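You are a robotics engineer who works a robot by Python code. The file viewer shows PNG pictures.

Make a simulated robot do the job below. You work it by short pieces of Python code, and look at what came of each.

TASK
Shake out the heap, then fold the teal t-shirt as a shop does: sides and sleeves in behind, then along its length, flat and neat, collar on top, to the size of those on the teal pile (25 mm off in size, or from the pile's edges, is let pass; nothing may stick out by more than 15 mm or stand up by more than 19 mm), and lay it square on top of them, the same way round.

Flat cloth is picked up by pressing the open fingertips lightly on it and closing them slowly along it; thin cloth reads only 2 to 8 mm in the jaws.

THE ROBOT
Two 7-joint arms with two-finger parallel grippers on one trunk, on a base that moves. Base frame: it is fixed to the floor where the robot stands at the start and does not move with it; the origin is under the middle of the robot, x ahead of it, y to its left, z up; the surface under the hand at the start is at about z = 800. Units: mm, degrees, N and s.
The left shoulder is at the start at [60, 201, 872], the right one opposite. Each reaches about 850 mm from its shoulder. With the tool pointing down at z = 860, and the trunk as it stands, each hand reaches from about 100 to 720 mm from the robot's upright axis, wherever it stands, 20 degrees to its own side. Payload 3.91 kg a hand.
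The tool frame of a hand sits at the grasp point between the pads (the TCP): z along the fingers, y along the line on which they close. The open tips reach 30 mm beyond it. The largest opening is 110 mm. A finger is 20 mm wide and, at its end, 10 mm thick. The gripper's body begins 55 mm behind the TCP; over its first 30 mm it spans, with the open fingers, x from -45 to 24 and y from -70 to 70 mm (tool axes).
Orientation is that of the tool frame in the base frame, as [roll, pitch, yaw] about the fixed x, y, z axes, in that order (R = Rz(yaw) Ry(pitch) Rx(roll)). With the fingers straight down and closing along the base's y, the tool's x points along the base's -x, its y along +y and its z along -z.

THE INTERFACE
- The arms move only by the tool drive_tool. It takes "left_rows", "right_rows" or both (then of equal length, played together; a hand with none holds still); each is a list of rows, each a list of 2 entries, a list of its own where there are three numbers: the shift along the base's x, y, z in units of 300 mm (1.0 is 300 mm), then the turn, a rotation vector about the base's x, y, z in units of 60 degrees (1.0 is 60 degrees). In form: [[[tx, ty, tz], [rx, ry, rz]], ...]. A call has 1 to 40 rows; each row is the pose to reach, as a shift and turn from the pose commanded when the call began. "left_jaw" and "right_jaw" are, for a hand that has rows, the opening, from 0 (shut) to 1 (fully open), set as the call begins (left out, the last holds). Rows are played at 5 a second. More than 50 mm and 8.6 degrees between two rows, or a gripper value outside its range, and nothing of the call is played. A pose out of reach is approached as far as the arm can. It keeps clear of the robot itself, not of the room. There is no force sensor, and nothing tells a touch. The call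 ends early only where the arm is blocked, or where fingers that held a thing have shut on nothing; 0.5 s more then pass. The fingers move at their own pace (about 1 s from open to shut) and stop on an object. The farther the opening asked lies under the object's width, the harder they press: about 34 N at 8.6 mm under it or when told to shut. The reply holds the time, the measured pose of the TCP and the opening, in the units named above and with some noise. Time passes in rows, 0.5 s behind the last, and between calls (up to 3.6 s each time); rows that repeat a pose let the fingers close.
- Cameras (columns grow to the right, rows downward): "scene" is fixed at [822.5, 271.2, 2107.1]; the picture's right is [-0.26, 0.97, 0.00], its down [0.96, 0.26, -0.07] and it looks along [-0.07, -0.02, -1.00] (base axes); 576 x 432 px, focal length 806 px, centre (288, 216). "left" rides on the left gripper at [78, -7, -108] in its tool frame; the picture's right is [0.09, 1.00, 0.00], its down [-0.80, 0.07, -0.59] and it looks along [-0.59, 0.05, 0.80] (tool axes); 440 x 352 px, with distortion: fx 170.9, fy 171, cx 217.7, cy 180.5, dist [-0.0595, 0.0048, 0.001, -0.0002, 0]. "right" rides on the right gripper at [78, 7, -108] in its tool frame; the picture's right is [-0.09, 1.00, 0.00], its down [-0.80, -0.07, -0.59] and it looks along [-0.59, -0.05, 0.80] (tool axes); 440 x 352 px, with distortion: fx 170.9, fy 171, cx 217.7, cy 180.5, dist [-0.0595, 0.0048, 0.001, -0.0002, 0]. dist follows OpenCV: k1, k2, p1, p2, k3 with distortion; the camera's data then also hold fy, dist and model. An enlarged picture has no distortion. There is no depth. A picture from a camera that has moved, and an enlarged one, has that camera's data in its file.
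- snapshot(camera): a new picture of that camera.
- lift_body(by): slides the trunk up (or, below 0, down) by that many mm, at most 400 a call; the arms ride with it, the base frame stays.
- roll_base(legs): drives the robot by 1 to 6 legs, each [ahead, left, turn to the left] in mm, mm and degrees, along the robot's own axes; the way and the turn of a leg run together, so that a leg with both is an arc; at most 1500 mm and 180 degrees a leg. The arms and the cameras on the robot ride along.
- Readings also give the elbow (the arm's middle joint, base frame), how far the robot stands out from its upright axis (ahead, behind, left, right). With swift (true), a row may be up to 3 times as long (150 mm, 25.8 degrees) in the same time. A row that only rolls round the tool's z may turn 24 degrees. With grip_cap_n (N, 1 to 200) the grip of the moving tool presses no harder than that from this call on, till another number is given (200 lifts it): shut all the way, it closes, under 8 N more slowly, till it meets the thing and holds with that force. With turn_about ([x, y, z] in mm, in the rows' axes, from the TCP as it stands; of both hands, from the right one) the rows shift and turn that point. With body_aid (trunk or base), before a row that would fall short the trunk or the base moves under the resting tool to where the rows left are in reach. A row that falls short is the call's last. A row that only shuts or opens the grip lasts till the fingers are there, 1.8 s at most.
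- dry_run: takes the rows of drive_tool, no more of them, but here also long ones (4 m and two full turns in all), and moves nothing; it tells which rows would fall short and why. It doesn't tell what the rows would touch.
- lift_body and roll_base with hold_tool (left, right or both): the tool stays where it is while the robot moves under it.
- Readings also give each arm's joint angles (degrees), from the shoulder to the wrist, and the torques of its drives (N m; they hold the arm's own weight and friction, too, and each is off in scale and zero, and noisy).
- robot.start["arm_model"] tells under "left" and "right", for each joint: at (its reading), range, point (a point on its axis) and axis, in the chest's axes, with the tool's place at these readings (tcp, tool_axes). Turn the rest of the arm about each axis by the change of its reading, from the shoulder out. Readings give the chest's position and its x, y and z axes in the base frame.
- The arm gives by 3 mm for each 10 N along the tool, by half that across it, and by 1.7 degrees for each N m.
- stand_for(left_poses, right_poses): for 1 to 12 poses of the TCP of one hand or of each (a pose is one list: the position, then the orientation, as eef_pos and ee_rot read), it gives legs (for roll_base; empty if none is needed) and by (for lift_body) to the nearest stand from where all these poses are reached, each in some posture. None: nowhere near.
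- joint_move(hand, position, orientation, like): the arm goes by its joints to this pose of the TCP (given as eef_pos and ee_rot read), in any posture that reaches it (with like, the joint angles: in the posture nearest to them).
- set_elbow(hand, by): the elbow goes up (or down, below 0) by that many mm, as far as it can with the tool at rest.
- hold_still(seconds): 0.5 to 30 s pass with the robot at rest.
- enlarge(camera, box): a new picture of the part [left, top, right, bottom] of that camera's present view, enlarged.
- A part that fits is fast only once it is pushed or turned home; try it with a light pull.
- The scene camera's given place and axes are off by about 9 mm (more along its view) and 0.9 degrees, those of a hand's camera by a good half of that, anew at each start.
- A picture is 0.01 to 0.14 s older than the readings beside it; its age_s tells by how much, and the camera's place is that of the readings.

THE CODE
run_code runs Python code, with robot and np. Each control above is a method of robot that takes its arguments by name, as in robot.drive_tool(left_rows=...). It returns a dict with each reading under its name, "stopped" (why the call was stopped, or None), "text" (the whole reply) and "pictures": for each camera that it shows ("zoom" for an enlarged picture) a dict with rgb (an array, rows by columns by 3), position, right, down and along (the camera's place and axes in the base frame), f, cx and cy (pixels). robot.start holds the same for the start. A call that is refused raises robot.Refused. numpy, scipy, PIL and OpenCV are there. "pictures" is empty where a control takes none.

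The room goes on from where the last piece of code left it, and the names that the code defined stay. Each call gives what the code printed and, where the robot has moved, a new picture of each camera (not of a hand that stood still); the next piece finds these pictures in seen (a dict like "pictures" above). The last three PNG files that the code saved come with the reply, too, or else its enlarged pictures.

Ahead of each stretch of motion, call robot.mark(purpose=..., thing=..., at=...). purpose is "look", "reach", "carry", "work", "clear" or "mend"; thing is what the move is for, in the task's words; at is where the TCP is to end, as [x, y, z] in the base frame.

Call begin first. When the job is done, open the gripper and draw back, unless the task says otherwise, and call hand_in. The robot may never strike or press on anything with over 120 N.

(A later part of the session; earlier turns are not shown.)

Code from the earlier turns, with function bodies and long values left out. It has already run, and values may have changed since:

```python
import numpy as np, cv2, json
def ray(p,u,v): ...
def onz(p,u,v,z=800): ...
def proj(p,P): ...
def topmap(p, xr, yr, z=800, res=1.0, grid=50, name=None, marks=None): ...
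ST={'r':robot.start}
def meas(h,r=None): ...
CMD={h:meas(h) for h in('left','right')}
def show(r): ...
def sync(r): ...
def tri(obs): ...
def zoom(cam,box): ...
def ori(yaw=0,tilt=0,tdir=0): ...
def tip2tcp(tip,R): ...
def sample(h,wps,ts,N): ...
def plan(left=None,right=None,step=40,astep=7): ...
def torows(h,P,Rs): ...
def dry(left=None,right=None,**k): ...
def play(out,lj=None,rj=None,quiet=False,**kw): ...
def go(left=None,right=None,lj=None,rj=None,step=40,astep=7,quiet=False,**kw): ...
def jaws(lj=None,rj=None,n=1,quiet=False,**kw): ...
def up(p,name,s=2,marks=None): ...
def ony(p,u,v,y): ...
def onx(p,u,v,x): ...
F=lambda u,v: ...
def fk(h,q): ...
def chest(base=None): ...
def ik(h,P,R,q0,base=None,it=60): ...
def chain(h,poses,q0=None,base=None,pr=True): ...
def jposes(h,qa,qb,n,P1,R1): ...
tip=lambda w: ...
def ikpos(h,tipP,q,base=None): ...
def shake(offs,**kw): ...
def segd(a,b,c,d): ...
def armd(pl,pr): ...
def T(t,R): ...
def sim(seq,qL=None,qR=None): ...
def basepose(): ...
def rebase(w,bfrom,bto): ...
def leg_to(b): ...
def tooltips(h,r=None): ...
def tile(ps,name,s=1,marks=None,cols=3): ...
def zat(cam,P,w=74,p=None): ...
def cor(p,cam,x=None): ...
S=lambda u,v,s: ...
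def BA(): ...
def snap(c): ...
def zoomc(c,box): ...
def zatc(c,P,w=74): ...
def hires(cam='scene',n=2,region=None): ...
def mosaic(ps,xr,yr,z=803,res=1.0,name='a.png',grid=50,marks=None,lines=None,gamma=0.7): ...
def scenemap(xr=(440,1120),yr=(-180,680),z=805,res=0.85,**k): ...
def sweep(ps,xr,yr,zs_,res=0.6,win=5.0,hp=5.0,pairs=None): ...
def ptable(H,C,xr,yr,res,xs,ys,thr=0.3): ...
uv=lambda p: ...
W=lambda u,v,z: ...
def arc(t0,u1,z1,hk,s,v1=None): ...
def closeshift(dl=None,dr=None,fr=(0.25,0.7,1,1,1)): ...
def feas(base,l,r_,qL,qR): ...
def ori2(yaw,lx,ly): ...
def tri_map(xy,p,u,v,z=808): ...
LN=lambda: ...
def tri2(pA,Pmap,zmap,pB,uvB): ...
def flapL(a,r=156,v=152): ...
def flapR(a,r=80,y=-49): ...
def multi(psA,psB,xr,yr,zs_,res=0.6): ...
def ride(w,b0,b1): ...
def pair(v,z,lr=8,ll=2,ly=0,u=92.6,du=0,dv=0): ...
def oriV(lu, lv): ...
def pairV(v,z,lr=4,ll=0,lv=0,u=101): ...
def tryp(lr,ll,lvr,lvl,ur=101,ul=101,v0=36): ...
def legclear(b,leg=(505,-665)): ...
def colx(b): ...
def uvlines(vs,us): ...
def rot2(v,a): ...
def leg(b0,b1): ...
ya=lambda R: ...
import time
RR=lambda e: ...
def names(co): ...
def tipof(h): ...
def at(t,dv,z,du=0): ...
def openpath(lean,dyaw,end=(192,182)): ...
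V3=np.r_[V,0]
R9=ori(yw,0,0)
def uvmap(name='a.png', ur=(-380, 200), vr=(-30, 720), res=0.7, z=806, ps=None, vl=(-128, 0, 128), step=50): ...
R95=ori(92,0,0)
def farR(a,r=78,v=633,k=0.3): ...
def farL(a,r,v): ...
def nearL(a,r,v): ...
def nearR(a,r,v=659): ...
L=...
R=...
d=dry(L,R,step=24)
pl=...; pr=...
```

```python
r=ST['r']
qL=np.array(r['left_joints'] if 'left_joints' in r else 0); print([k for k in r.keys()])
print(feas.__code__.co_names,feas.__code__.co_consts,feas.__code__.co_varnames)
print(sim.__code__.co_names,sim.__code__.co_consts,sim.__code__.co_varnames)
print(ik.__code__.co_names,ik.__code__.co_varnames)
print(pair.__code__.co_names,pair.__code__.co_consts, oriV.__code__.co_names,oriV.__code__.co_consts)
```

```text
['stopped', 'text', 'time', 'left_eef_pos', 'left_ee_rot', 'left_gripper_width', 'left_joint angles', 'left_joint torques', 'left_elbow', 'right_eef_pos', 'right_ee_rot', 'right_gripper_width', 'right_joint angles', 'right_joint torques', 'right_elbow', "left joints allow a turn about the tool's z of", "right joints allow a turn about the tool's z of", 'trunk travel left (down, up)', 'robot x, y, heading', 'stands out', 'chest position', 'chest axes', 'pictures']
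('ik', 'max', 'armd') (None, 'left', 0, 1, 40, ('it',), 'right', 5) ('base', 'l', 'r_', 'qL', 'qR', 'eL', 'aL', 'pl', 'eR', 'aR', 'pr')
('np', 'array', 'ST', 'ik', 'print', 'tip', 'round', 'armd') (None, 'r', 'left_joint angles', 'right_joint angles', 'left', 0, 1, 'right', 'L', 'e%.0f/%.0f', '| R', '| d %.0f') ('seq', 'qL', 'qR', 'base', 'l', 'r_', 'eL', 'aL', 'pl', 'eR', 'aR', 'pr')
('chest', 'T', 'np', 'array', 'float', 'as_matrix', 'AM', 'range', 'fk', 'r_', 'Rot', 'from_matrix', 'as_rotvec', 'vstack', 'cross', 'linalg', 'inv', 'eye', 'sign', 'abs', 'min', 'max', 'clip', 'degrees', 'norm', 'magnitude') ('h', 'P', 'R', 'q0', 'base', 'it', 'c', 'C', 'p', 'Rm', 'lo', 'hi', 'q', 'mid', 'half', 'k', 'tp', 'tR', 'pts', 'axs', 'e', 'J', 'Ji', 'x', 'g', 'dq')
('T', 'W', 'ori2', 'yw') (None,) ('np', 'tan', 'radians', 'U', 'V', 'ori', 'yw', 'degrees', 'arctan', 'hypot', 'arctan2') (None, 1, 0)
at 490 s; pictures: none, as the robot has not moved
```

```python
qL0=np.array(ST['r']['left_joint angles']); qR0=np.array(ST['r']['right_joint angles'])
def PV(v,z,lv=0,ll=0,lr=0,ul=87,ur=-91):
    return T(W(ul,v,z),oriV(ll,lv)),T(W(ur,v,z),oriV(lr,lv))
print(oriV(0,8).apply([0,0,1]),V3)
bA=(372,250,-40)
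print(colx(bA))
seq=[(bA,*PV(660,900,0,0,8)),(bA,*PV(660,801,-7,0,8)),(bA,*PV(560,950,0,0,8)),(bA,*PV(375,1085,0,0,8))]
for bB in [(262,370,-40),(290,400,-40),(300,430,-40),(275,400,-40)]:
    print(bB,colx(bB),legclear(bB,(521,833)))
    s2=[(bB,*PV(375,1085,0,4,8)),(bB,*PV(200,978,0,2,8)),(bB,*PV(85,826,0,2,8)),(bB,*PV(60,806,5,4,8,98,-103)),(bB,*PV(85,1100,0,4,8,98,-103))]
    sim(seq+s2 if bB==(262,370,-40) else [seq[-1]]+s2,qL0,qR0)
```

```text
[ 0.02033083 -0.1376801  -0.99026807] [ 0.14608303 -0.98927233  0.        ]
405.58397635884614
(262, 370, -40) 295.58397635884614 296.16056807290045
L [1015.  -48.  900.] [  2.  76.  13.  32. -34.  77.  59.] e0/0 | R [839. -74. 900.] [-35.  68. -21.  69.   6.  47. -27.] e0/0 | d 182
L [1015.  -48.  801.] [ -0. 102.  10.   2. -35.  89.  50.] e47/7 | R [839. -74. 801.] [-25.  79. -14.  62.   7.  44. -32.] e0/0 | d 146
L [1000.   51.  950.] [  8.  53.   9.  63. -30.  67.  59.] e0/0 | R [824.  25. 950.] [-48.  61. -20.  77.   4.  48. -15.] e0/0 | d 182
L [ 973.  234. 1085.] [ 20.  21.   9.  84. -24.  73.  43.] e0/0 | R [ 797.  208. 1085.] [-68.  54. -16.  70.   1.  66.   7.] e0/0 | d 153
L [ 973.  234. 1085.] [  8.  49.   2.  41. -24.  85.  43.] e0/0 | R [ 797.  208. 1085.] [-50.  69. -15.  37.   0.  80.  -6.] e0/0 | d 132
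L [948. 407. 978.] [ 26.  36.  -0.  75. -21.  60.  31.] e0/0 | R [772. 381. 978.] [-63.  79. -11.  45.  -1.  66.  11.] e0/0 | d 132
L [931. 521. 826.] [ 43.  46.  -2.  81. -21.  39.  19.] e0/0 | R [755. 495. 826.] [-69. 103.  -6.  27.  -5.  62.  23.] e0/0 | d 127
L [938. 547. 806.] [ 52.  47.   2.  80. -17.  34.   9.] e0/0 | R [739. 518. 806.] [-73. 109.  -5.  17. -10.  68.  29.] e0/0 | d 111
L [ 942.  523. 1100.] [ 35.  21.  -0.  71. -18.  73.  15.] e0/0 | R [ 743.  493. 1100.] [-71.  88.  -2.   6.  -8.  98.  21.] e0/0 | d 75
(290, 400, -40) 323.58397635884614 255.18118170810806
L [ 973.  234. 1085.] [ 26.  22.  17.  84. -27.  74.  46.] e0/0 | R [ 797.  208. 1085.] [-69.  55. -18.  70.   3.  66.   7.] e0/0 | d 157
L [ 973.  234. 1085.] [  6.  48.   8.  46. -29.  84.  49.] e0/0 | R [ 797.  208. 1085.] [-50.  62. -17.  50.   1.  75.  -9.] e0/0 | d 148
L [948. 407. 978.] [ 26.  34.   6.  81. -27.  59.  39.] e0/0 | R [772. 381. 978.] [-63.  71. -12.  59.  -0.  59.   9.] e0/0 | d 149
L [931. 521. 826.] [ 42.  43.   2.  89. -29.  36.  29.] e0/0 | R [755. 495. 826.] [-69.  93.  -7.  48.  -4.  50.  23.] e0/0 | d 130
L [938. 547. 806.] [ 51.  45.   6.  88. -25.  30.  20.] e0/0 | R [739. 518. 806.] [-73.  97.  -4.  44. -12.  54.  31.] e0/0 | d 109
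L [ 942.  523. 1100.] [ 37.  17.   7.  78. -22.  71.  23.] e0/0 | R [ 743.  493. 1100.] [-70.  71.   0.  39. -10.  81.  23.] e0/0 | d 98
(300, 430, -40) 333.58397635884614 225.77197231767332
L [ 973.  234. 1085.] [ 26.  22.  17.  84. -27.  74.  46.] e0/0 | R [ 797.  208. 1085.] [-69.  55. -18.  70.   3.  66.   7.] e0/0 | d 157
L [ 973.  234. 1085.] [  3.  51.   8.  42. -29.  86.  52.] e0/0 | R [ 797.  208. 1085.] [-47.  59. -18.  53.   1.  73. -12.] e0/0 | d 152
L [948. 407. 978.] [ 22.  35.   6.  81. -27.  59.  43.] e0/0 | R [772. 381. 978.] [-62.  68. -13.  65.   0.  56.   6.] e0/0 | d 157
L [931. 521. 826.] [ 38.  44.   1.  91. -30.  34.  34.] e0/0 | R [755. 495. 826.] [-68.  89.  -8.  57.  -3.  45.  20.] e0/0 | d 141
L [938. 547. 806.] [ 47.  45.   5.  91. -28.  28.  26.] e0/0 | R [739. 518. 806.] [-72.  93.  -6.  54. -11.  47.  30.] e0/0 | d 117
L [ 942.  523. 1100.] [ 33.  17.   8.  81. -23.  71.  28.] e0/0 | R [ 743.  493. 1100.] [-68.  65.  -0.  49. -10.  77.  22.] e0/0 | d 113
(275, 400, -40) 308.58397635884614 264.82299585340616
L [ 973.  234. 1085.] [ 26.  22.  17.  84. -27.  74.  46.] e0/0 | R [ 797.  208. 1085.] [-69.  55. -18.  70.   3.  66.   7.] e0/0 | d 157
L [ 973.  234. 1085.] [  6.  51.   8.  40. -29.  87.  47.] e0/0 | R [ 797.  208. 1085.] [-48.  65. -17.  43.   1.  77.  -9.] e0/0 | d 142
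L [948. 407. 978.] [ 26.  36.   5.  77. -26.  60.  38.] e0/0 | R [772. 381. 978.] [-62.  74. -12.  54.  -0.  62.   9.] e0/0 | d 145
L [931. 521. 826.] [ 42.  45.   2.  85. -28.  38.  27.] e0/0 | R [755. 495. 826.] [-68.  95.  -7.  42.  -4.  54.  22.] e0/0 | d 135
L [938. 547. 806.] [ 51.  46.   6.  85. -24.  32.  18.] e0/0 | R [739. 518. 806.] [-72. 100.  -5.  38. -11.  57.  29.] e0/0 | d 114
L [ 942.  523. 1100.] [ 36.  20.   6.  74. -21.  73.  22.] e0/0 | R [ 743.  493. 1100.] [-70.  75.  -1.  32.  -9.  85.  22.] e0/0 | d 93
at 490 s; pictures: none, as the robot has not moved
```

```python
def test(base,poses,qL,qR):
    out=[];dm=1e9;em=0
    for l,r_2 in poses:
        qL,eL,aL,pl_=ik('left',l[0],l[1],qL,base,it=40)
        qR,eR,aR,pr_=ik('right',r_2[0],r_2[1],qR,base,it=40)
        dm=min(dm,armd(pl_,pr_)); em=max(em,eL,eR,aL*5,aR*5); out.append((qL[3],qR[3]))
    return round(em),round(dm),round(min(o_[0] for o_ in out)),round(min(o_[1] for o_ in out)),qL,qR
t0=time.time()
print(test((390,200,-40),[PV(660,801,-7,3,8)],qL0,qR0)[:4],time.time()-t0)
for h in (-30,-40,-50):
  for bx in (360,385):
    for by in (130,170,210):
        b=(bx,by,h)
        if colx(b)>432: continue
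        e=test(b,[PV(660,900,0,3,8),PV(660,801,-7,3,8),PV(560,950,0,3,8),PV(375,1085,0,3,8)],qL0,qR0)
        print(b,round(colx(b)),e[:4])
```

```text
(0, 180, 45, 71) 0.045365095138549805
(360, 130, -30) 378 (0, 117, 37, 60)
(360, 170, -30) 378 (0, 128, 20, 66)
(360, 210, -30) 378 (104, 104, 2, 71)
(385, 130, -30) 403 (0, 123, 47, 66)
(385, 170, -30) 403 (0, 134, 35, 72)
(385, 210, -30) 403 (0, 145, 12, 77)
(360, 130, -40) 394 (0, 110, 53, 51)
(360, 170, -40) 394 (0, 123, 43, 57)
(360, 210, -40) 394 (0, 135, 29, 62)
(385, 130, -40) 419 (0, 115, 61, 59)
(385, 170, -40) 419 (0, 128, 52, 65)
(385, 210, -40) 419 (0, 140, 40, 69)
(360, 130, -50) 408 (0, 98, 65, 42)
(360, 170, -50) 408 (0, 112, 57, 49)
(360, 210, -50) 408 (0, 125, 47, 48)
at 490 s; pictures: none, as the robot has not moved
```

```python
bA=(385,212,-40)
e=test(bA,[PV(660,900,0,3,8),PV(660,801,-7,3,8),PV(560,950,0,3,8),PV(375,1085,0,3,8)],qL0,qR0); qa,qb=e[4],e[5]
for bB in [(300,470,-40),(300,500,-40),(320,500,-40),(330,520,-40),(280,500,-40),(300,540,-40),(300,470,-30),(280,450,-30),(260,430,-20)]:
    e1=test(bB,[PV(375,1085,0,5,8),PV(200,978,0,3,8),PV(85,826,0,3,8)],qa,qb)
    e2=test(bB,[PV(60,806,5,4,8,98,-103),PV(100,950,0,4,8,98,-103),PV(150,1100,0,4,8,98,-103)],e1[4],e1[5])
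    print(bB,round(legclear(bB,(521,833))),e1[:4],e2[:4])
def PP(y,z,ll=6,lr=10,ly=0,xl=1090,xr=889): return T(np.array([xl,y,z*1.]),ori2(0,ll,ly)),T(np.array([xr,y,z*1.]),ori2(0,lr,ly))
for bP in [(378,-378,-47.7),(378,-340,-47.7),(385,-350,-40),(385,-320,-40),(372,-370,-52)]:
    print(bP,round(colx(bP)),round(legclear(bP)),[test(bP,[PP(y_,z_)],e2[4],e2[5])[:4] for y_,z_ in [(-280,1100),(-400,1050),(-500,970),(-600,880),(-660,880)]])
```

```text
(300, 470, -40) 195 (0, 151, 32, 52) (0, 130, 74, 60)
(300, 500, -40) 172 (0, 147, 18, 50) (0, 144, 71, 63)
(320, 500, -40) 159 (0, 156, 30, 57) (0, 138, 76, 68)
(330, 520, -40) 138 (0, 158, 26, 59) (0, 145, 77, 72)
(280, 500, -40) 185 (62, 105, 2, 41) (0, 148, 66, 56)
(300, 540, -40) 142 (121, 84, 2, 46) (0, 162, 67, 65)
(300, 470, -30) 200 (70, 99, 2, 64) (0, 149, 65, 69)
(280, 450, -30) 227 (95, 81, 2, 58) (0, 137, 61, 60)
(260, 430, -20) 243 (244, 6, 2, 64) (0, 119, 43, 60)
(378, -378, -47.7) 423 76 [(167, 114, 68, 2), (0, 111, 70, 35), (0, 146, 65, 51), (0, 163, 50, 53), (0, 157, 33, 50)]
(378, -340, -47.7) 423 104 [(74, 117, 68, 2), (0, 119, 67, 40), (0, 149, 60, 52), (0, 160, 40, 51), (0, 146, 10, 47)]
(385, -350, -40) 419 72 [(0, 75, 65, 21), (0, 121, 63, 52), (0, 148, 55, 63), (0, 154, 32, 64), (93, 112, 2, 61)]
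(385, -320, -40) 419 92 [(0, 85, 64, 30), (0, 126, 60, 54), (0, 149, 49, 64), (0, 147, 17, 63), (190, 84, 2, 58)]
(372, -370, -52) 423 92 [(199, 103, 68, 2), (0, 108, 70, 26), (0, 145, 66, 43), (0, 162, 51, 44), (0, 157, 35, 40)]
at 490 s; pictures: none, as the robot has not moved
```

```python
robot.mark(purpose='reach',thing='teal t-shirt hem',at=PV(678,840,-7,3,8)[0][0].tolist())
r=robot.roll_base(legs=[leg_to(bA)]); sync(r); show(r); print(basepose(),colx(basepose()))
raw,us,vs=uvmap(ur=(-250,200))
l_,r_2=PV(672,850,-7,3,8)
d=dry([l_],[r_2],step=40)
```

```text
t 492.4 stopped None base [391.0, 214.7, -39.8] chest z 1137.1 out [740.0, 290.0, 290.0, 390.0]
  left [958.4, -175.4, 961.5] [179.8, 0.1, 146.2] w 60.6 q [-9.2, 83.4, 22.7, 18.6, -42.5, 85.4, 25.0] tq [-6.84, -19.78, 1.38, -4.77, 0.13, 0.11, -0.08] elb [794.0, 93.0, 1192.0] err [0. 0. 0.]
  right [649.9, -385.9, 930.6] [179.9, 0.3, -156.2] w 33.5 q [-2.0, 54.8, -21.4, 70.2, -2.5, 53.2, -72.4] tq [-5.6, -15.76, 0.48, -5.91, -0.11, 0.03, 0.11] elb [480.0, -197.0, 1324.0] err [0. 0. 0.]
[391.  214.7 -39.8] 424.2811478468704
9 rows: every row is in reach
at 492 s; pictures: scene, right, left, a.png
```

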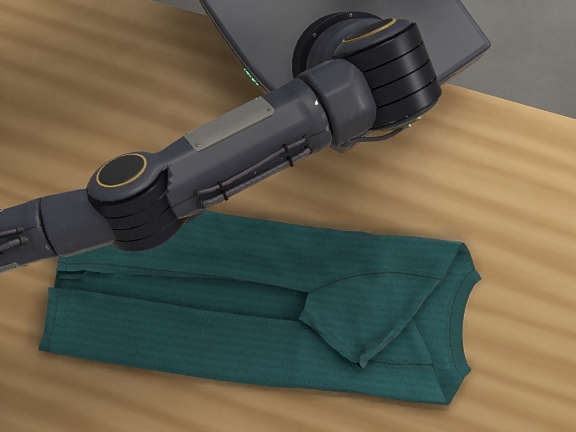

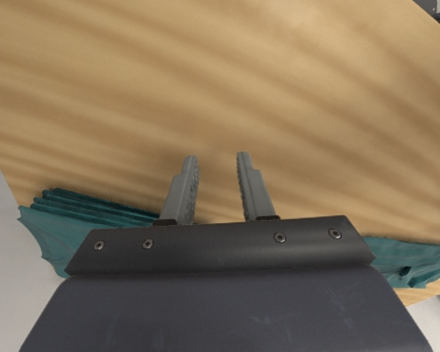

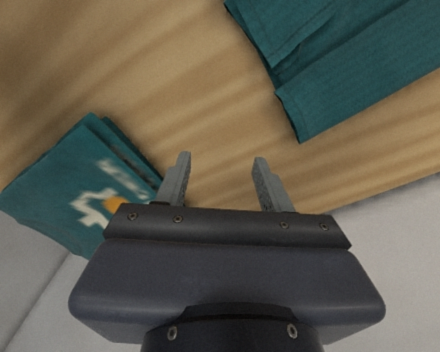

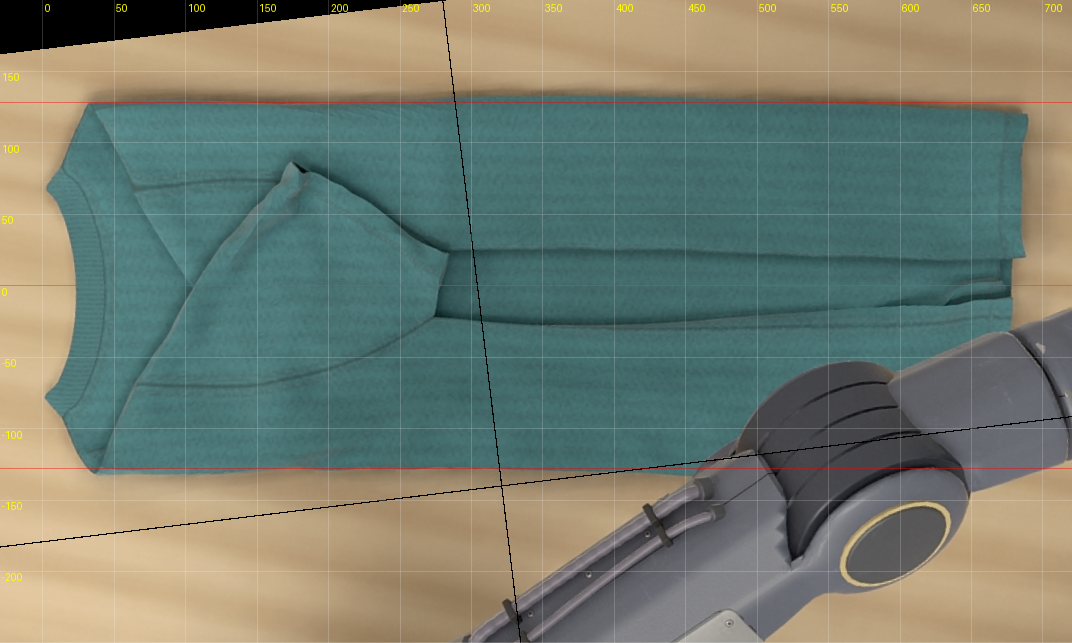

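```python
zl=zatc('left',np.array([990,-400,850]),w=170); up(zl,'l.png',2)
zr=zatc('right',np.array([900,-560,840]),w=190); up(zr,'r.png',2)
_=mosaic([zl],(780,1180),(-720,-250),z=856,res=0.55,name='p.png')
```

```text
at 492 s; pictures: l.png, r.png, p.png
```

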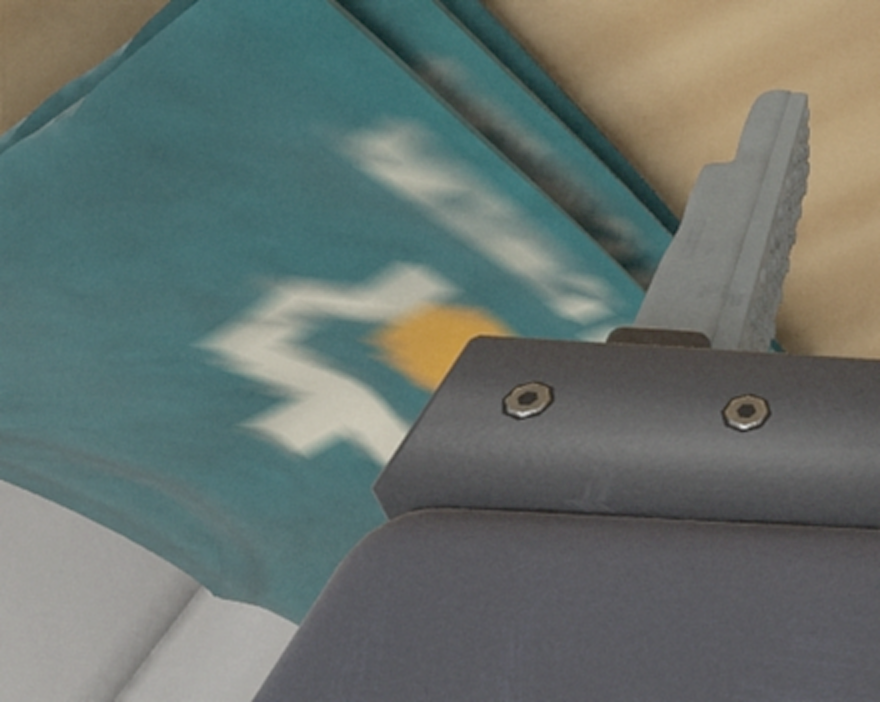

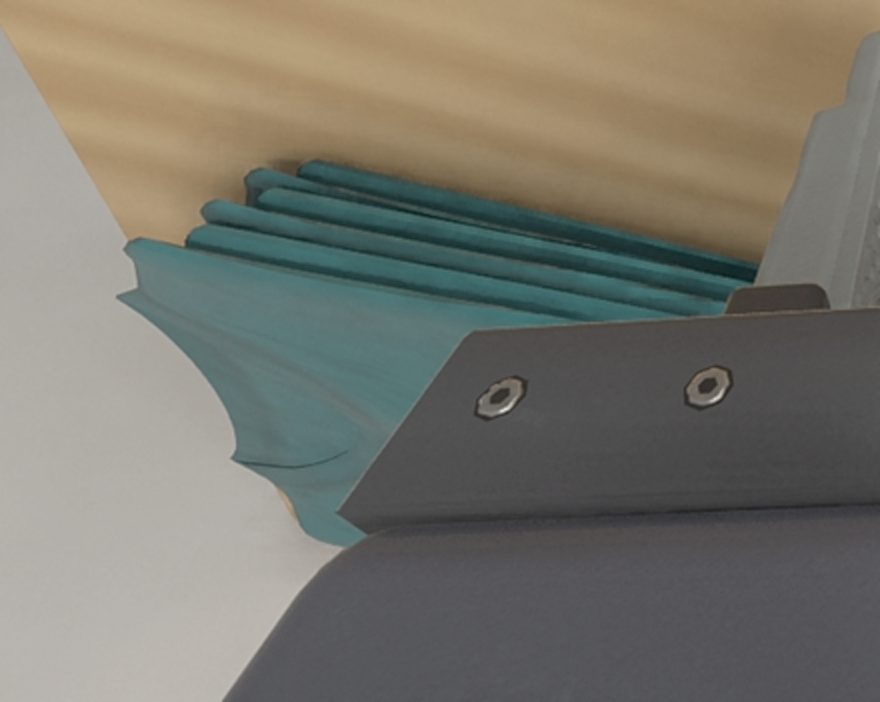

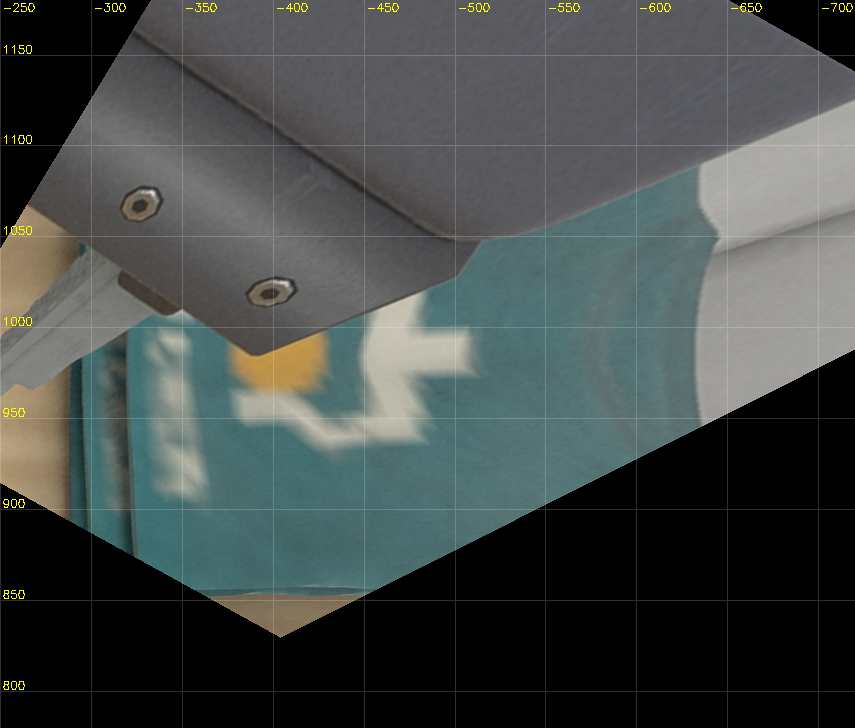

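```python
l_,r_2=PV(672,835,-7,3,6,87,-90)
lm,rm=PV(715,885,-5,3,5,70,-130)
robot.mark(purpose='reach',thing='teal t-shirt hem',at=l_[0].tolist())
d=dry([lm,l_],[rm,r_2],step=40)
if 'every row' in d['text']:
    r=go([lm,l_],[rm,r_2],lj=0.43,rj=0.43,step=40)
    pl=snap('left'); pr=snap('right')
    _=uvmap('l.png',ur=(-10,160),vr=(580,760),res=0.3,ps=[pl],z=806,step=20)
    _=uvmap('r.png',ur=(-170,0),vr=(580,760),res=0.3,ps=[pr],z=806,step=20)
```

```text
10 rows: every row is in reach
t 495.6 stopped None base [390.9, 214.7, -39.7] chest z 1136.2 out [720.0, 290.0, 310.0, 300.0]
  left [1015.3, -63.6, 864.0] [173.2, 2.9, -171.8] w 47.6 q [2.9, 79.5, 13.9, 38.0, -42.9, 72.3, 65.8] tq [-7.04, -19.69, 1.92, -4.75, -0.04, 0.08, -0.01] elb [842.0, 150.0, 1189.0] err [-0.4 -0.2 -0.7]
  right [840.2, -89.8, 864.7] [173.0, 5.9, -172.1] w 47.5 q [-30.1, 73.6, -16.5, 68.6, 9.0, 44.5, -30.1] tq [-5.36, -17.32, 0.96, -5.45, 0.07, -0.06, 0.09] elb [598.0, -64.0, 1282.0] err [ 1.1 -0.3  0.1]
at 496 s; pictures: scene, right, left, l.png, r.png
```

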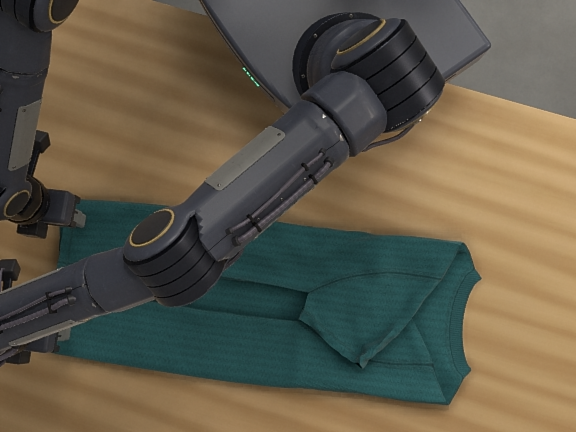

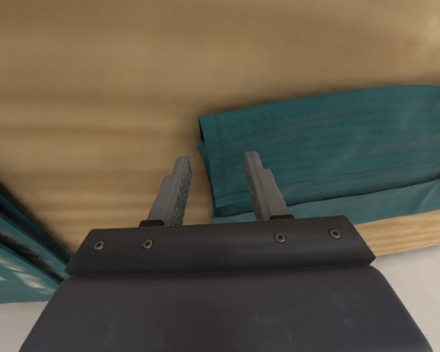

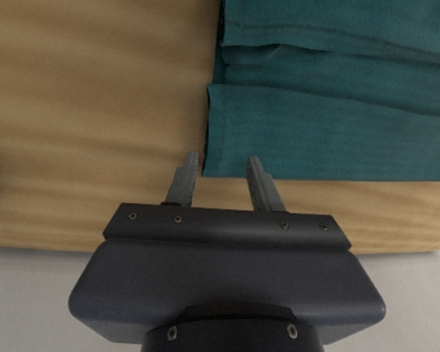

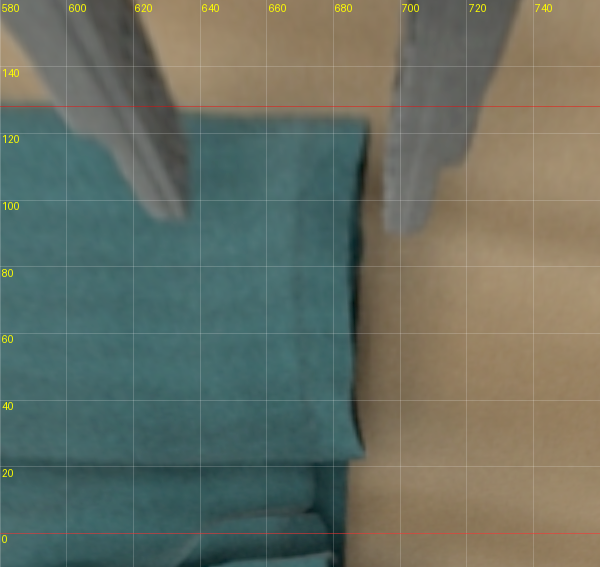

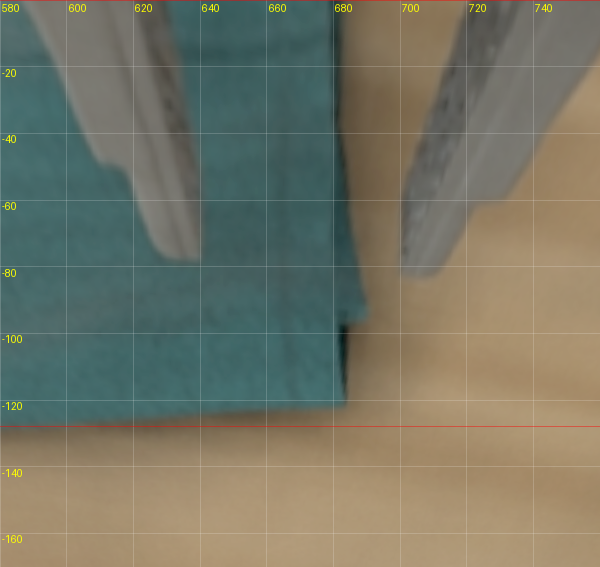

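```python
L=[T(W(88,673,815),oriV(3,-7)),T(W(88,673,801.8),oriV(3,-7))]
R=[T(W(-88,672,815),oriV(6,-7)),T(W(-88,672,802.0),oriV(6,-7))]
robot.mark(purpose='reach',thing='teal t-shirt hem',at=L[-1][0].tolist())
r=go(L,R,step=20)
r=closeshift(-17*V3+np.array([0,0,1.]),-17*V3+np.array([0,0,1.]))
robot.mark(purpose='work',thing='teal t-shirt hem',at=T(W(88,375,1085),R9)[0].tolist())
r=go([T(W(88,640,850),oriV(3,-3))],[T(W(-88,639,850),oriV(6,-3))],step=24)
pl=snap('left'); up(pl,'l.png',2); pr=snap('right'); up(pr,'r.png',2)
```

```text
t 496.3 stopped None base [390.9, 214.7, -39.7] chest z 1136.6 out [730.0, 290.0, 310.0, 300.0]
  left [1016.5, -64.7, 833.1] [173.3, 3.0, -171.8] w 47.6 q [3.4, 83.8, 13.2, 34.5, -42.8, 70.7, 64.9] tq [-5.68, -17.7, 1.12, -3.81, -0.15, 0.16, -0.02] elb [841.0, 143.0, 1165.0] err [-0.4 -0.4  1.6]
  right [841.6, -89.8, 834.6] [173.3, 6.0, -172.1] w 47.4 q [-28.7, 77.5, -16.1, 66.6, 8.9, 42.2, -30.3] tq [-4.97, -13.66, 0.62, -3.69, 0.06, 0.1, 0.15] elb [607.0, -66.0, 1260.0] err [ 0.5 -0.6  3. ]
t 497.6 stopped None base [390.9, 214.7, -39.7] chest z 1136.8 out [710.0, 290.0, 330.0, 300.0]
  left [1014.4, -47.4, 834.1] [173.0, 3.1, -171.7] w 6.4 q [5.6, 80.4, 14.9, 41.5, -45.7, 68.5, 67.3] tq [-6.45, -16.68, 1.96, -3.52, 0.21, -0.02, -0.03] elb [850.0, 160.0, 1179.0] err [0.  0.  1.6]
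  right [839.4, -73.1, 834.0] [173.2, 5.9, -172.1] w 4.6 q [-30.4, 77.4, -15.9, 68.4, 9.2, 41.0, -29.0] tq [-4.64, -15.36, 1.32, -3.69, 0.13, 0.12, 0.07] elb [607.9, -57.0, 1264.0] err [ 0.8 -0.7  1.4]
t 498.7 stopped None base [390.9, 214.7, -39.7] chest z 1137.0 out [700.0, 290.0, 360.0, 300.0]
  left [1011.6, -29.1, 879.6] [176.9, 3.2, -171.6] w 6.3 q [7.8, 69.7, 15.6, 54.9, -44.8, 63.5, 69.3] tq [-6.39, -18.61, 3.02, -4.57, 0.11, 0.11, -0.08] elb [856.0, 195.0, 1233.0] err [-0.1  0.5 -0.3]
  right [836.5, -54.8, 879.8] [176.9, 5.8, -171.7] w 4.5 q [-38.0, 72.0, -19.9, 73.8, 9.6, 41.3, -25.4] tq [-4.65, -16.73, 0.58, -5.34, -0.02, 0.01, 0.05] elb [596.0, -23.0, 1303.0] err [ 0.6 -0.3  0. ]
at 499 s; pictures: scene, right, left, l.png, r.png
```

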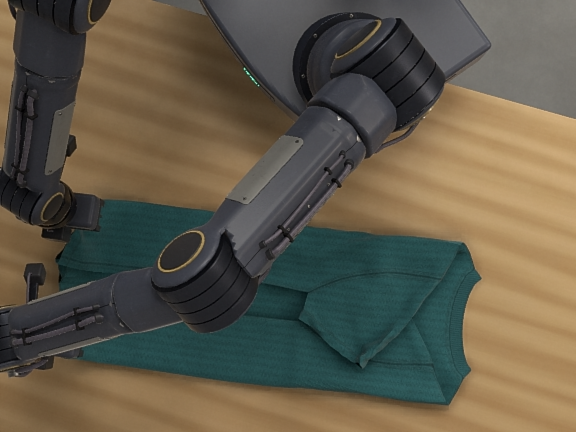

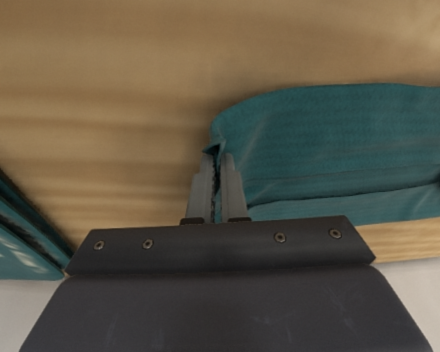

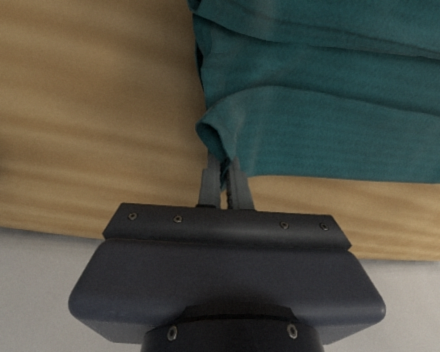

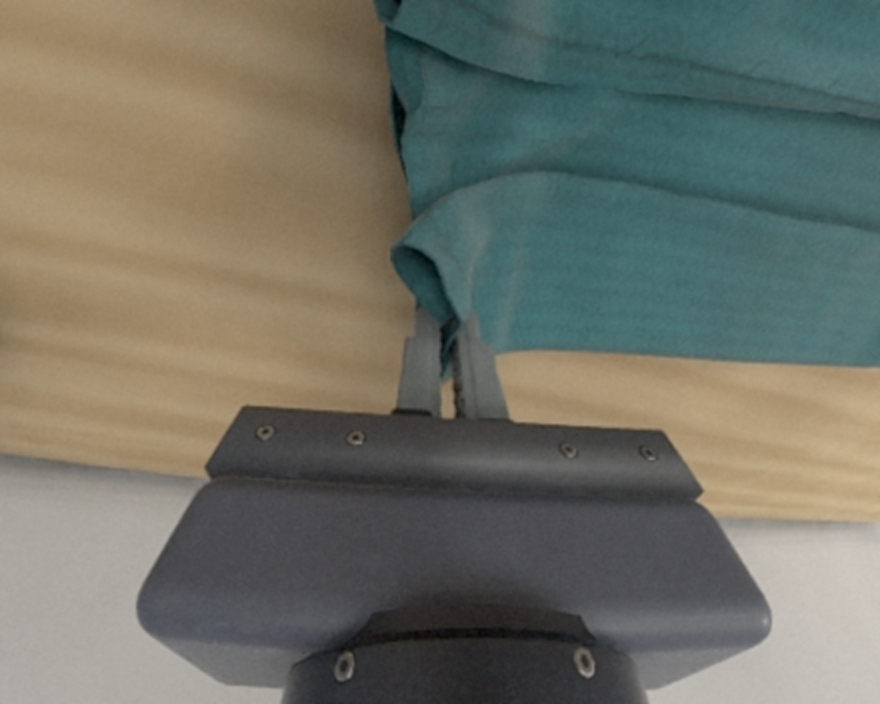

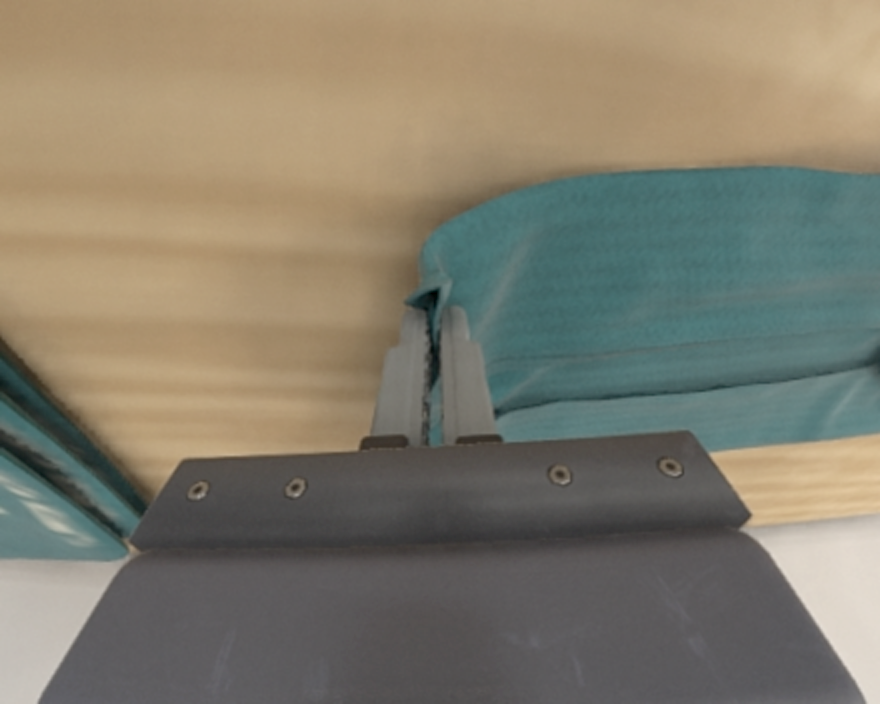

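```python
def HP(v,z,lv=0,ll=3,lr=6): return T(W(88,v,z),oriV(ll,lv)),T(W(-88,v-1,z),oriV(lr,lv))
pts=[HP(590,900),HP(500,985,0,4,7),HP(425,1052,0,5,8),HP(385,1075,0,5,8)]
L=[p_[0] for p_ in pts]; R=[p_[1] for p_ in pts]
d=dry(L,R,step=32)
if 'every row' in d['text']:
    robot.mark(purpose='work',thing='teal t-shirt hem',at=L[-1][0].tolist())
    r=go(L,R,step=32)
    bB=(327,510,-40)
    print(leg_to(bB))
    pl=snap('left'); up(pl,'l.png',2); pr=snap('right'); up(pr,'r.png',2)
```

```text
11 rows: every row is in reach
t 501.6 stopped None base [390.9, 214.6, -39.7] chest z 1137.1 out [500.0, 290.0, 430.0, 290.0]
  left [972.9, 223.9, 1104.2] [-179.9, 5.1, -171.7] w 6.3 q [31.4, 16.2, 21.4, 94.9, -31.7, 64.7, 48.7] tq [-3.01, -12.32, 2.37, -5.05, -0.03, -0.07, -0.01] elb [726.0, 403.0, 1425.0] err [-0.3 -0.2 -0.7]
  right [798.3, 198.8, 1104.8] [-179.8, 7.6, -171.5] w 4.5 q [-75.6, 56.0, -24.6, 73.0, 9.3, 63.9, 5.5] tq [-2.56, -15.53, -0.45, -6.47, -0.08, -0.23, 0.15] elb [481.0, 125.0, 1408.0] err [ 0.9 -0.4  0.1]
[-238.34426139487127, 185.84023178140563, -0.29999999999999716]
at 502 s; pictures: scene, right, left, l.png, r.png
```

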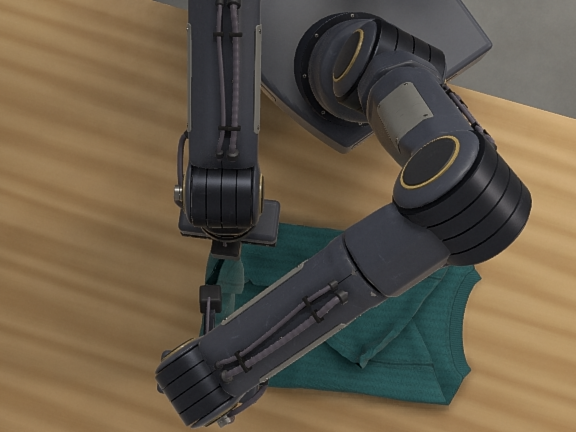

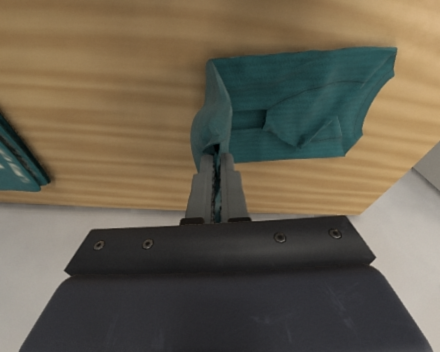

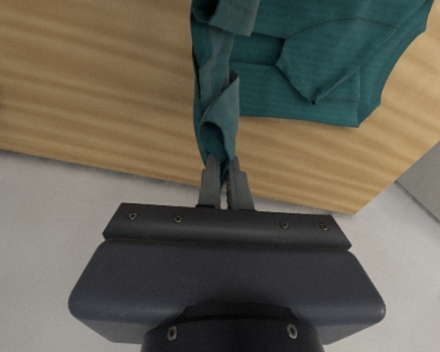

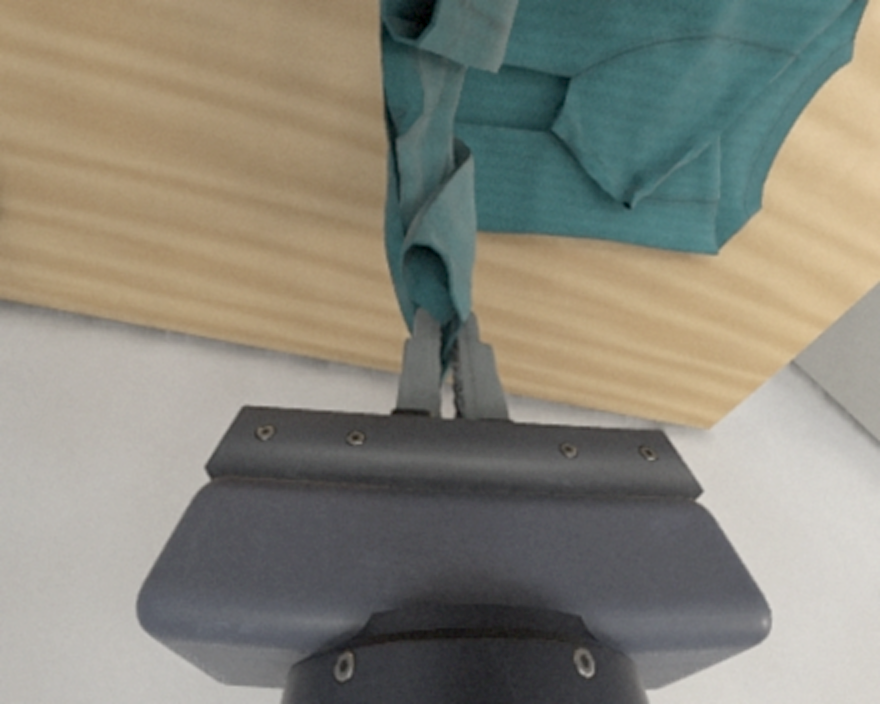

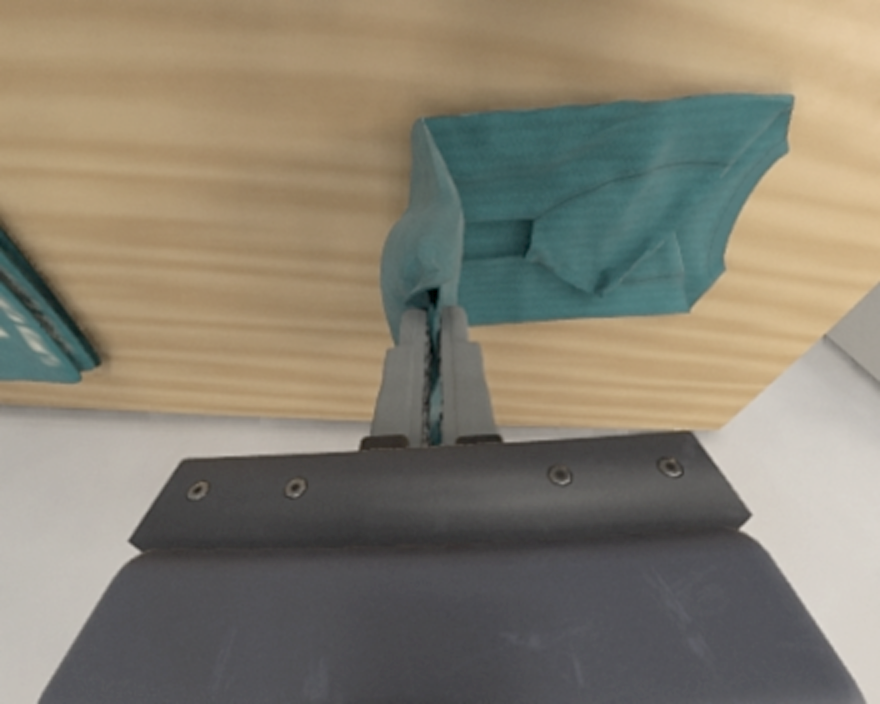

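```python
keep={h:CMD[h] for h in ('left','right')}
robot.mark(purpose='work',thing='teal t-shirt hem',at=CMD['left'][0].tolist())
r=robot.roll_base(legs=[leg_to(bB)],hold_tool='both'); sync(r); show(r); print(basepose())
print(CMD['left'][0]-keep['left'][0],CMD['right'][0]-keep['right'][0])
pts=[HP(350,1077,0,5,8),HP(303,1050,0,4,8),HP(218,972,0,3,7),HP(150,905,0,3,6),HP(118,866,0,3,6)]
L=[p_[0] for p_ in pts]; R=[p_[1] for p_ in pts]
d=dry(L,R,step=28)
```

```text
t 509.3 stopped None base [330.3, 516.3, -40.5] chest z 1136.5 out [740.0, 290.0, 310.0, 300.0]
  left [976.4, 215.7, 1104.4] [-180.0, 5.0, -172.3] w 6.3 q [-2.8, 63.2, 19.4, 27.2, -41.4, 92.1, 59.0] tq [-6.32, -19.69, 1.68, -4.85, -0.03, -0.12, 0.0] elb [762.0, 459.0, 1285.0] err [0. 0. 0.]
  right [800.9, 193.8, 1104.2] [-179.9, 8.0, -172.7] w 4.5 q [-42.9, 56.3, -25.8, 58.7, 6.7, 69.5, -24.1] tq [-4.72, -15.94, 0.06, -7.0, -0.01, -0.23, 0.03] elb [476.0, 275.0, 1379.0] err [0. 0. 0.]
[330.3 516.3 -40.5]
[ 3.18869165 -8.40349908 -0.48584094] [ 3.49048528 -5.35419279 -0.50804206]
13 rows: every row is in reach
at 509 s; pictures: scene, right, left
```

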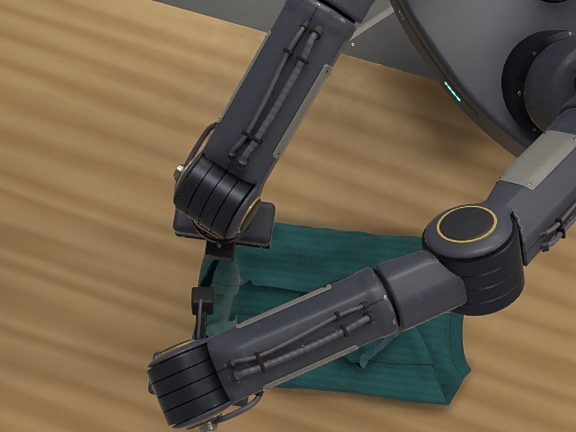

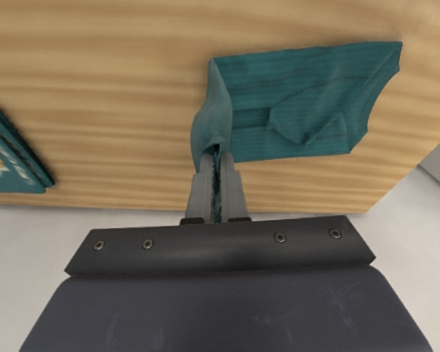

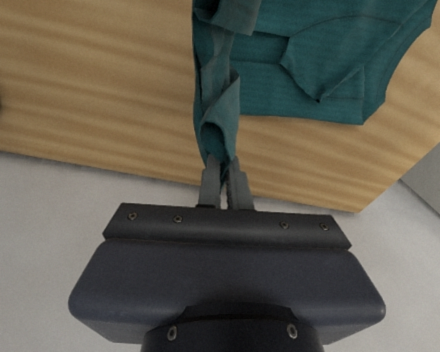

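```python
robot.mark(purpose='work',thing='teal t-shirt hem',at=L[-1][0].tolist())
r=go(L,R,step=28)
raw,us,vs=uvmap(ur=(-200,200),vr=(-30,450),res=0.55)
pl=snap('left'); up(pl,'l.png',2); pr=snap('right'); up(pr,'r.png',2)
```

```text
t 512.5 stopped None base [330.3, 516.2, -40.5] chest z 1135.7 out [530.0, 290.0, 470.0, 290.0]
  left [934.4, 488.9, 896.1] [-179.9, 3.1, -171.9] w 6.3 q [32.1, 42.1, 13.7, 95.9, -46.8, 41.5, 61.5] tq [-4.49, -15.0, 2.5, -3.51, 0.04, 0.05, -0.06] elb [785.0, 652.0, 1330.0] err [-0.8  0.5  0.1]
  right [759.0, 463.5, 895.9] [180.0, 6.3, -171.7] w 4.5 q [-66.5, 75.9, -19.6, 77.0, 12.1, 39.9, -0.5] tq [-2.71, -17.77, -0.6, -4.97, -0.05, -0.08, 0.08] elb [511.0, 429.0, 1316.0] err [-0.4  0.1  0.1]
at 513 s; pictures: scene, right, left, a.png, l.png, r.png
```

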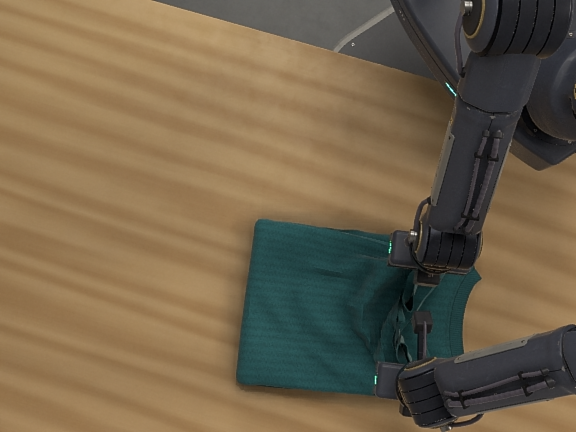

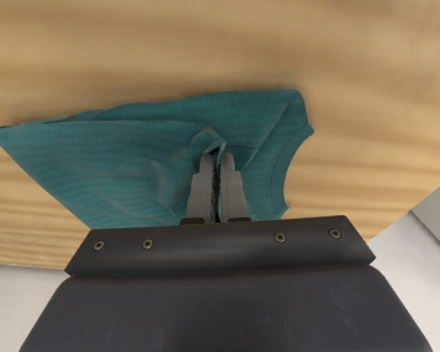

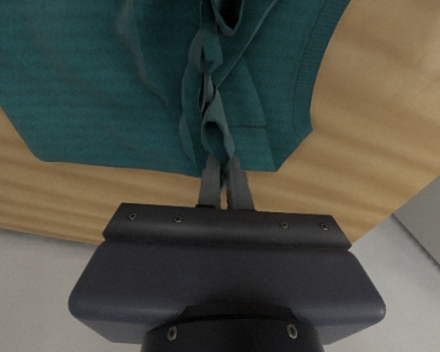

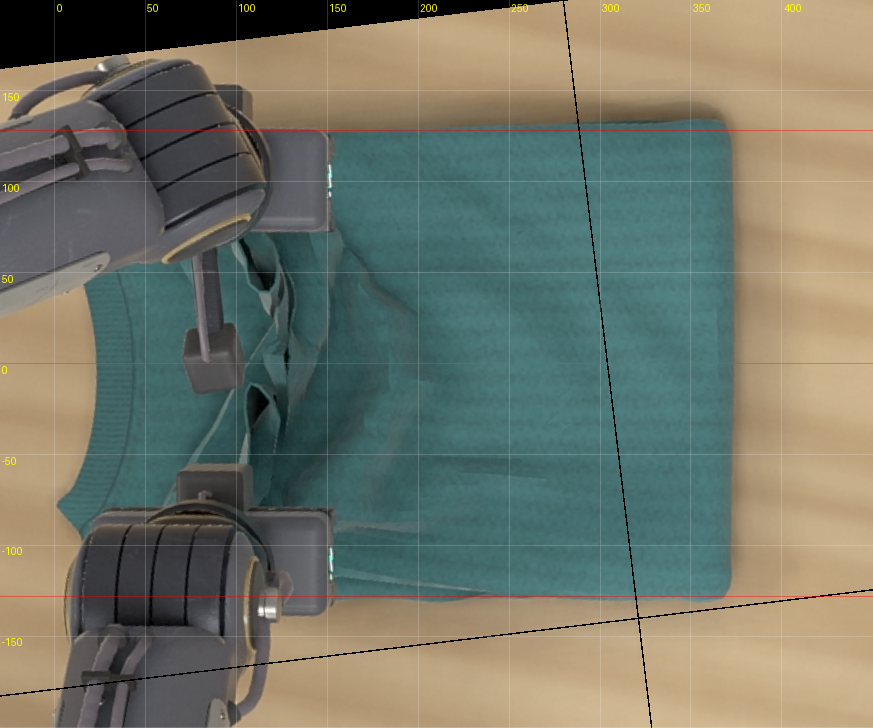

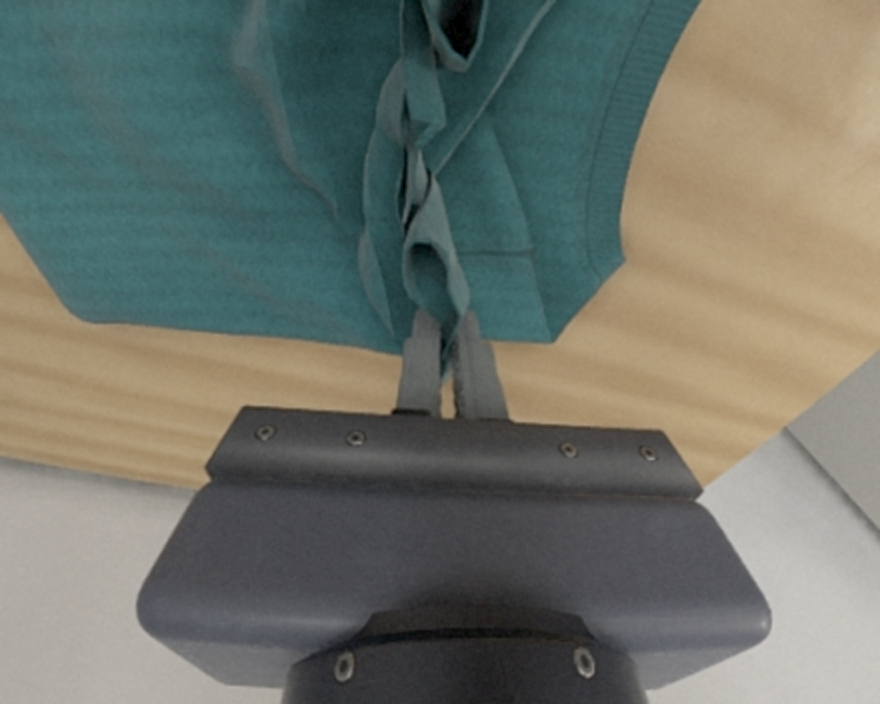

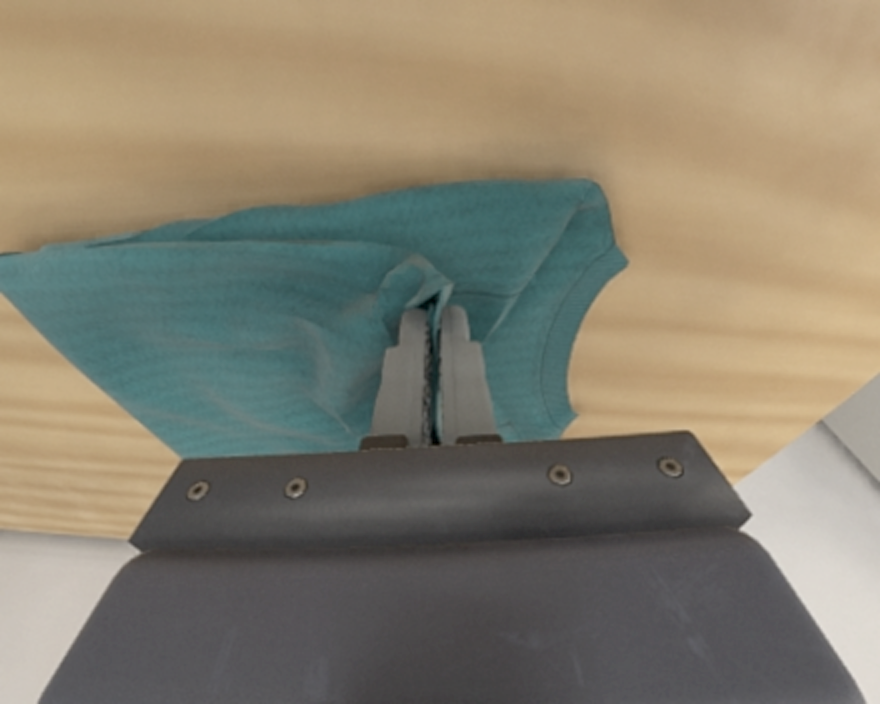

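```python
pts=[HP(106,845,8),HP(98,826,8)]
L=[p_[0] for p_ in pts]; R=[p_[1] for p_ in pts]
robot.mark(purpose='work',thing='teal t-shirt hem',at=L[-1][0].tolist())
r=go(L,R,step=16,quiet=True)
pts=[HP(96,825,6),HP(91,824,4),HP(86,823,2),HP(72,822,0),HP(56,821,0),HP(40,821,0),HP(28,826,0),HP(22,850,0),HP(25,880,0)]
L=[p_[0] for p_ in pts]; R=[p_[1] for p_ in pts]
d=dry(L,R,step=20)
robot.mark(purpose='clear',thing='teal t-shirt hem',at=L[-1][0].tolist())
r=go(L,R,lj=0.25,rj=0.25,step=20)
raw,us,vs=uvmap(ur=(-200,200),vr=(-30,450),res=0.55)
pl=snap('left'); up(pl,'l.png',2); pr=snap('right'); up(pr,'r.png',2)
```

```text
8 rows: every row is in reach
t 516.0 stopped None base [330.3, 516.2, -40.5] chest z 1136.6 out [460.0, 290.0, 490.0, 290.0]
  left [921.2, 581.2, 909.9] [-179.8, 3.0, -171.4] w 27.3 q [44.4, 33.6, 14.6, 103.7, -44.7, 37.4, 50.8] tq [-3.3, -13.87, 2.27, -3.34, 0.01, 0.02, -0.04] elb [753.9, 705.0, 1357.0] err [-0.5  0.8 -0.1]
  right [745.4, 555.5, 910.1] [-180.0, 5.9, -171.7] w 27.5 q [-76.3, 78.7, -19.4, 71.0, 14.2, 45.5, 8.9] tq [-1.38, -17.87, -1.08, -5.63, -0.11, -0.01, 0.1] elb [488.0, 483.0, 1310.0] err [-0.4  0.1  0.3]
at 516 s; pictures: scene, right, left, a.png, l.png, r.png
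```

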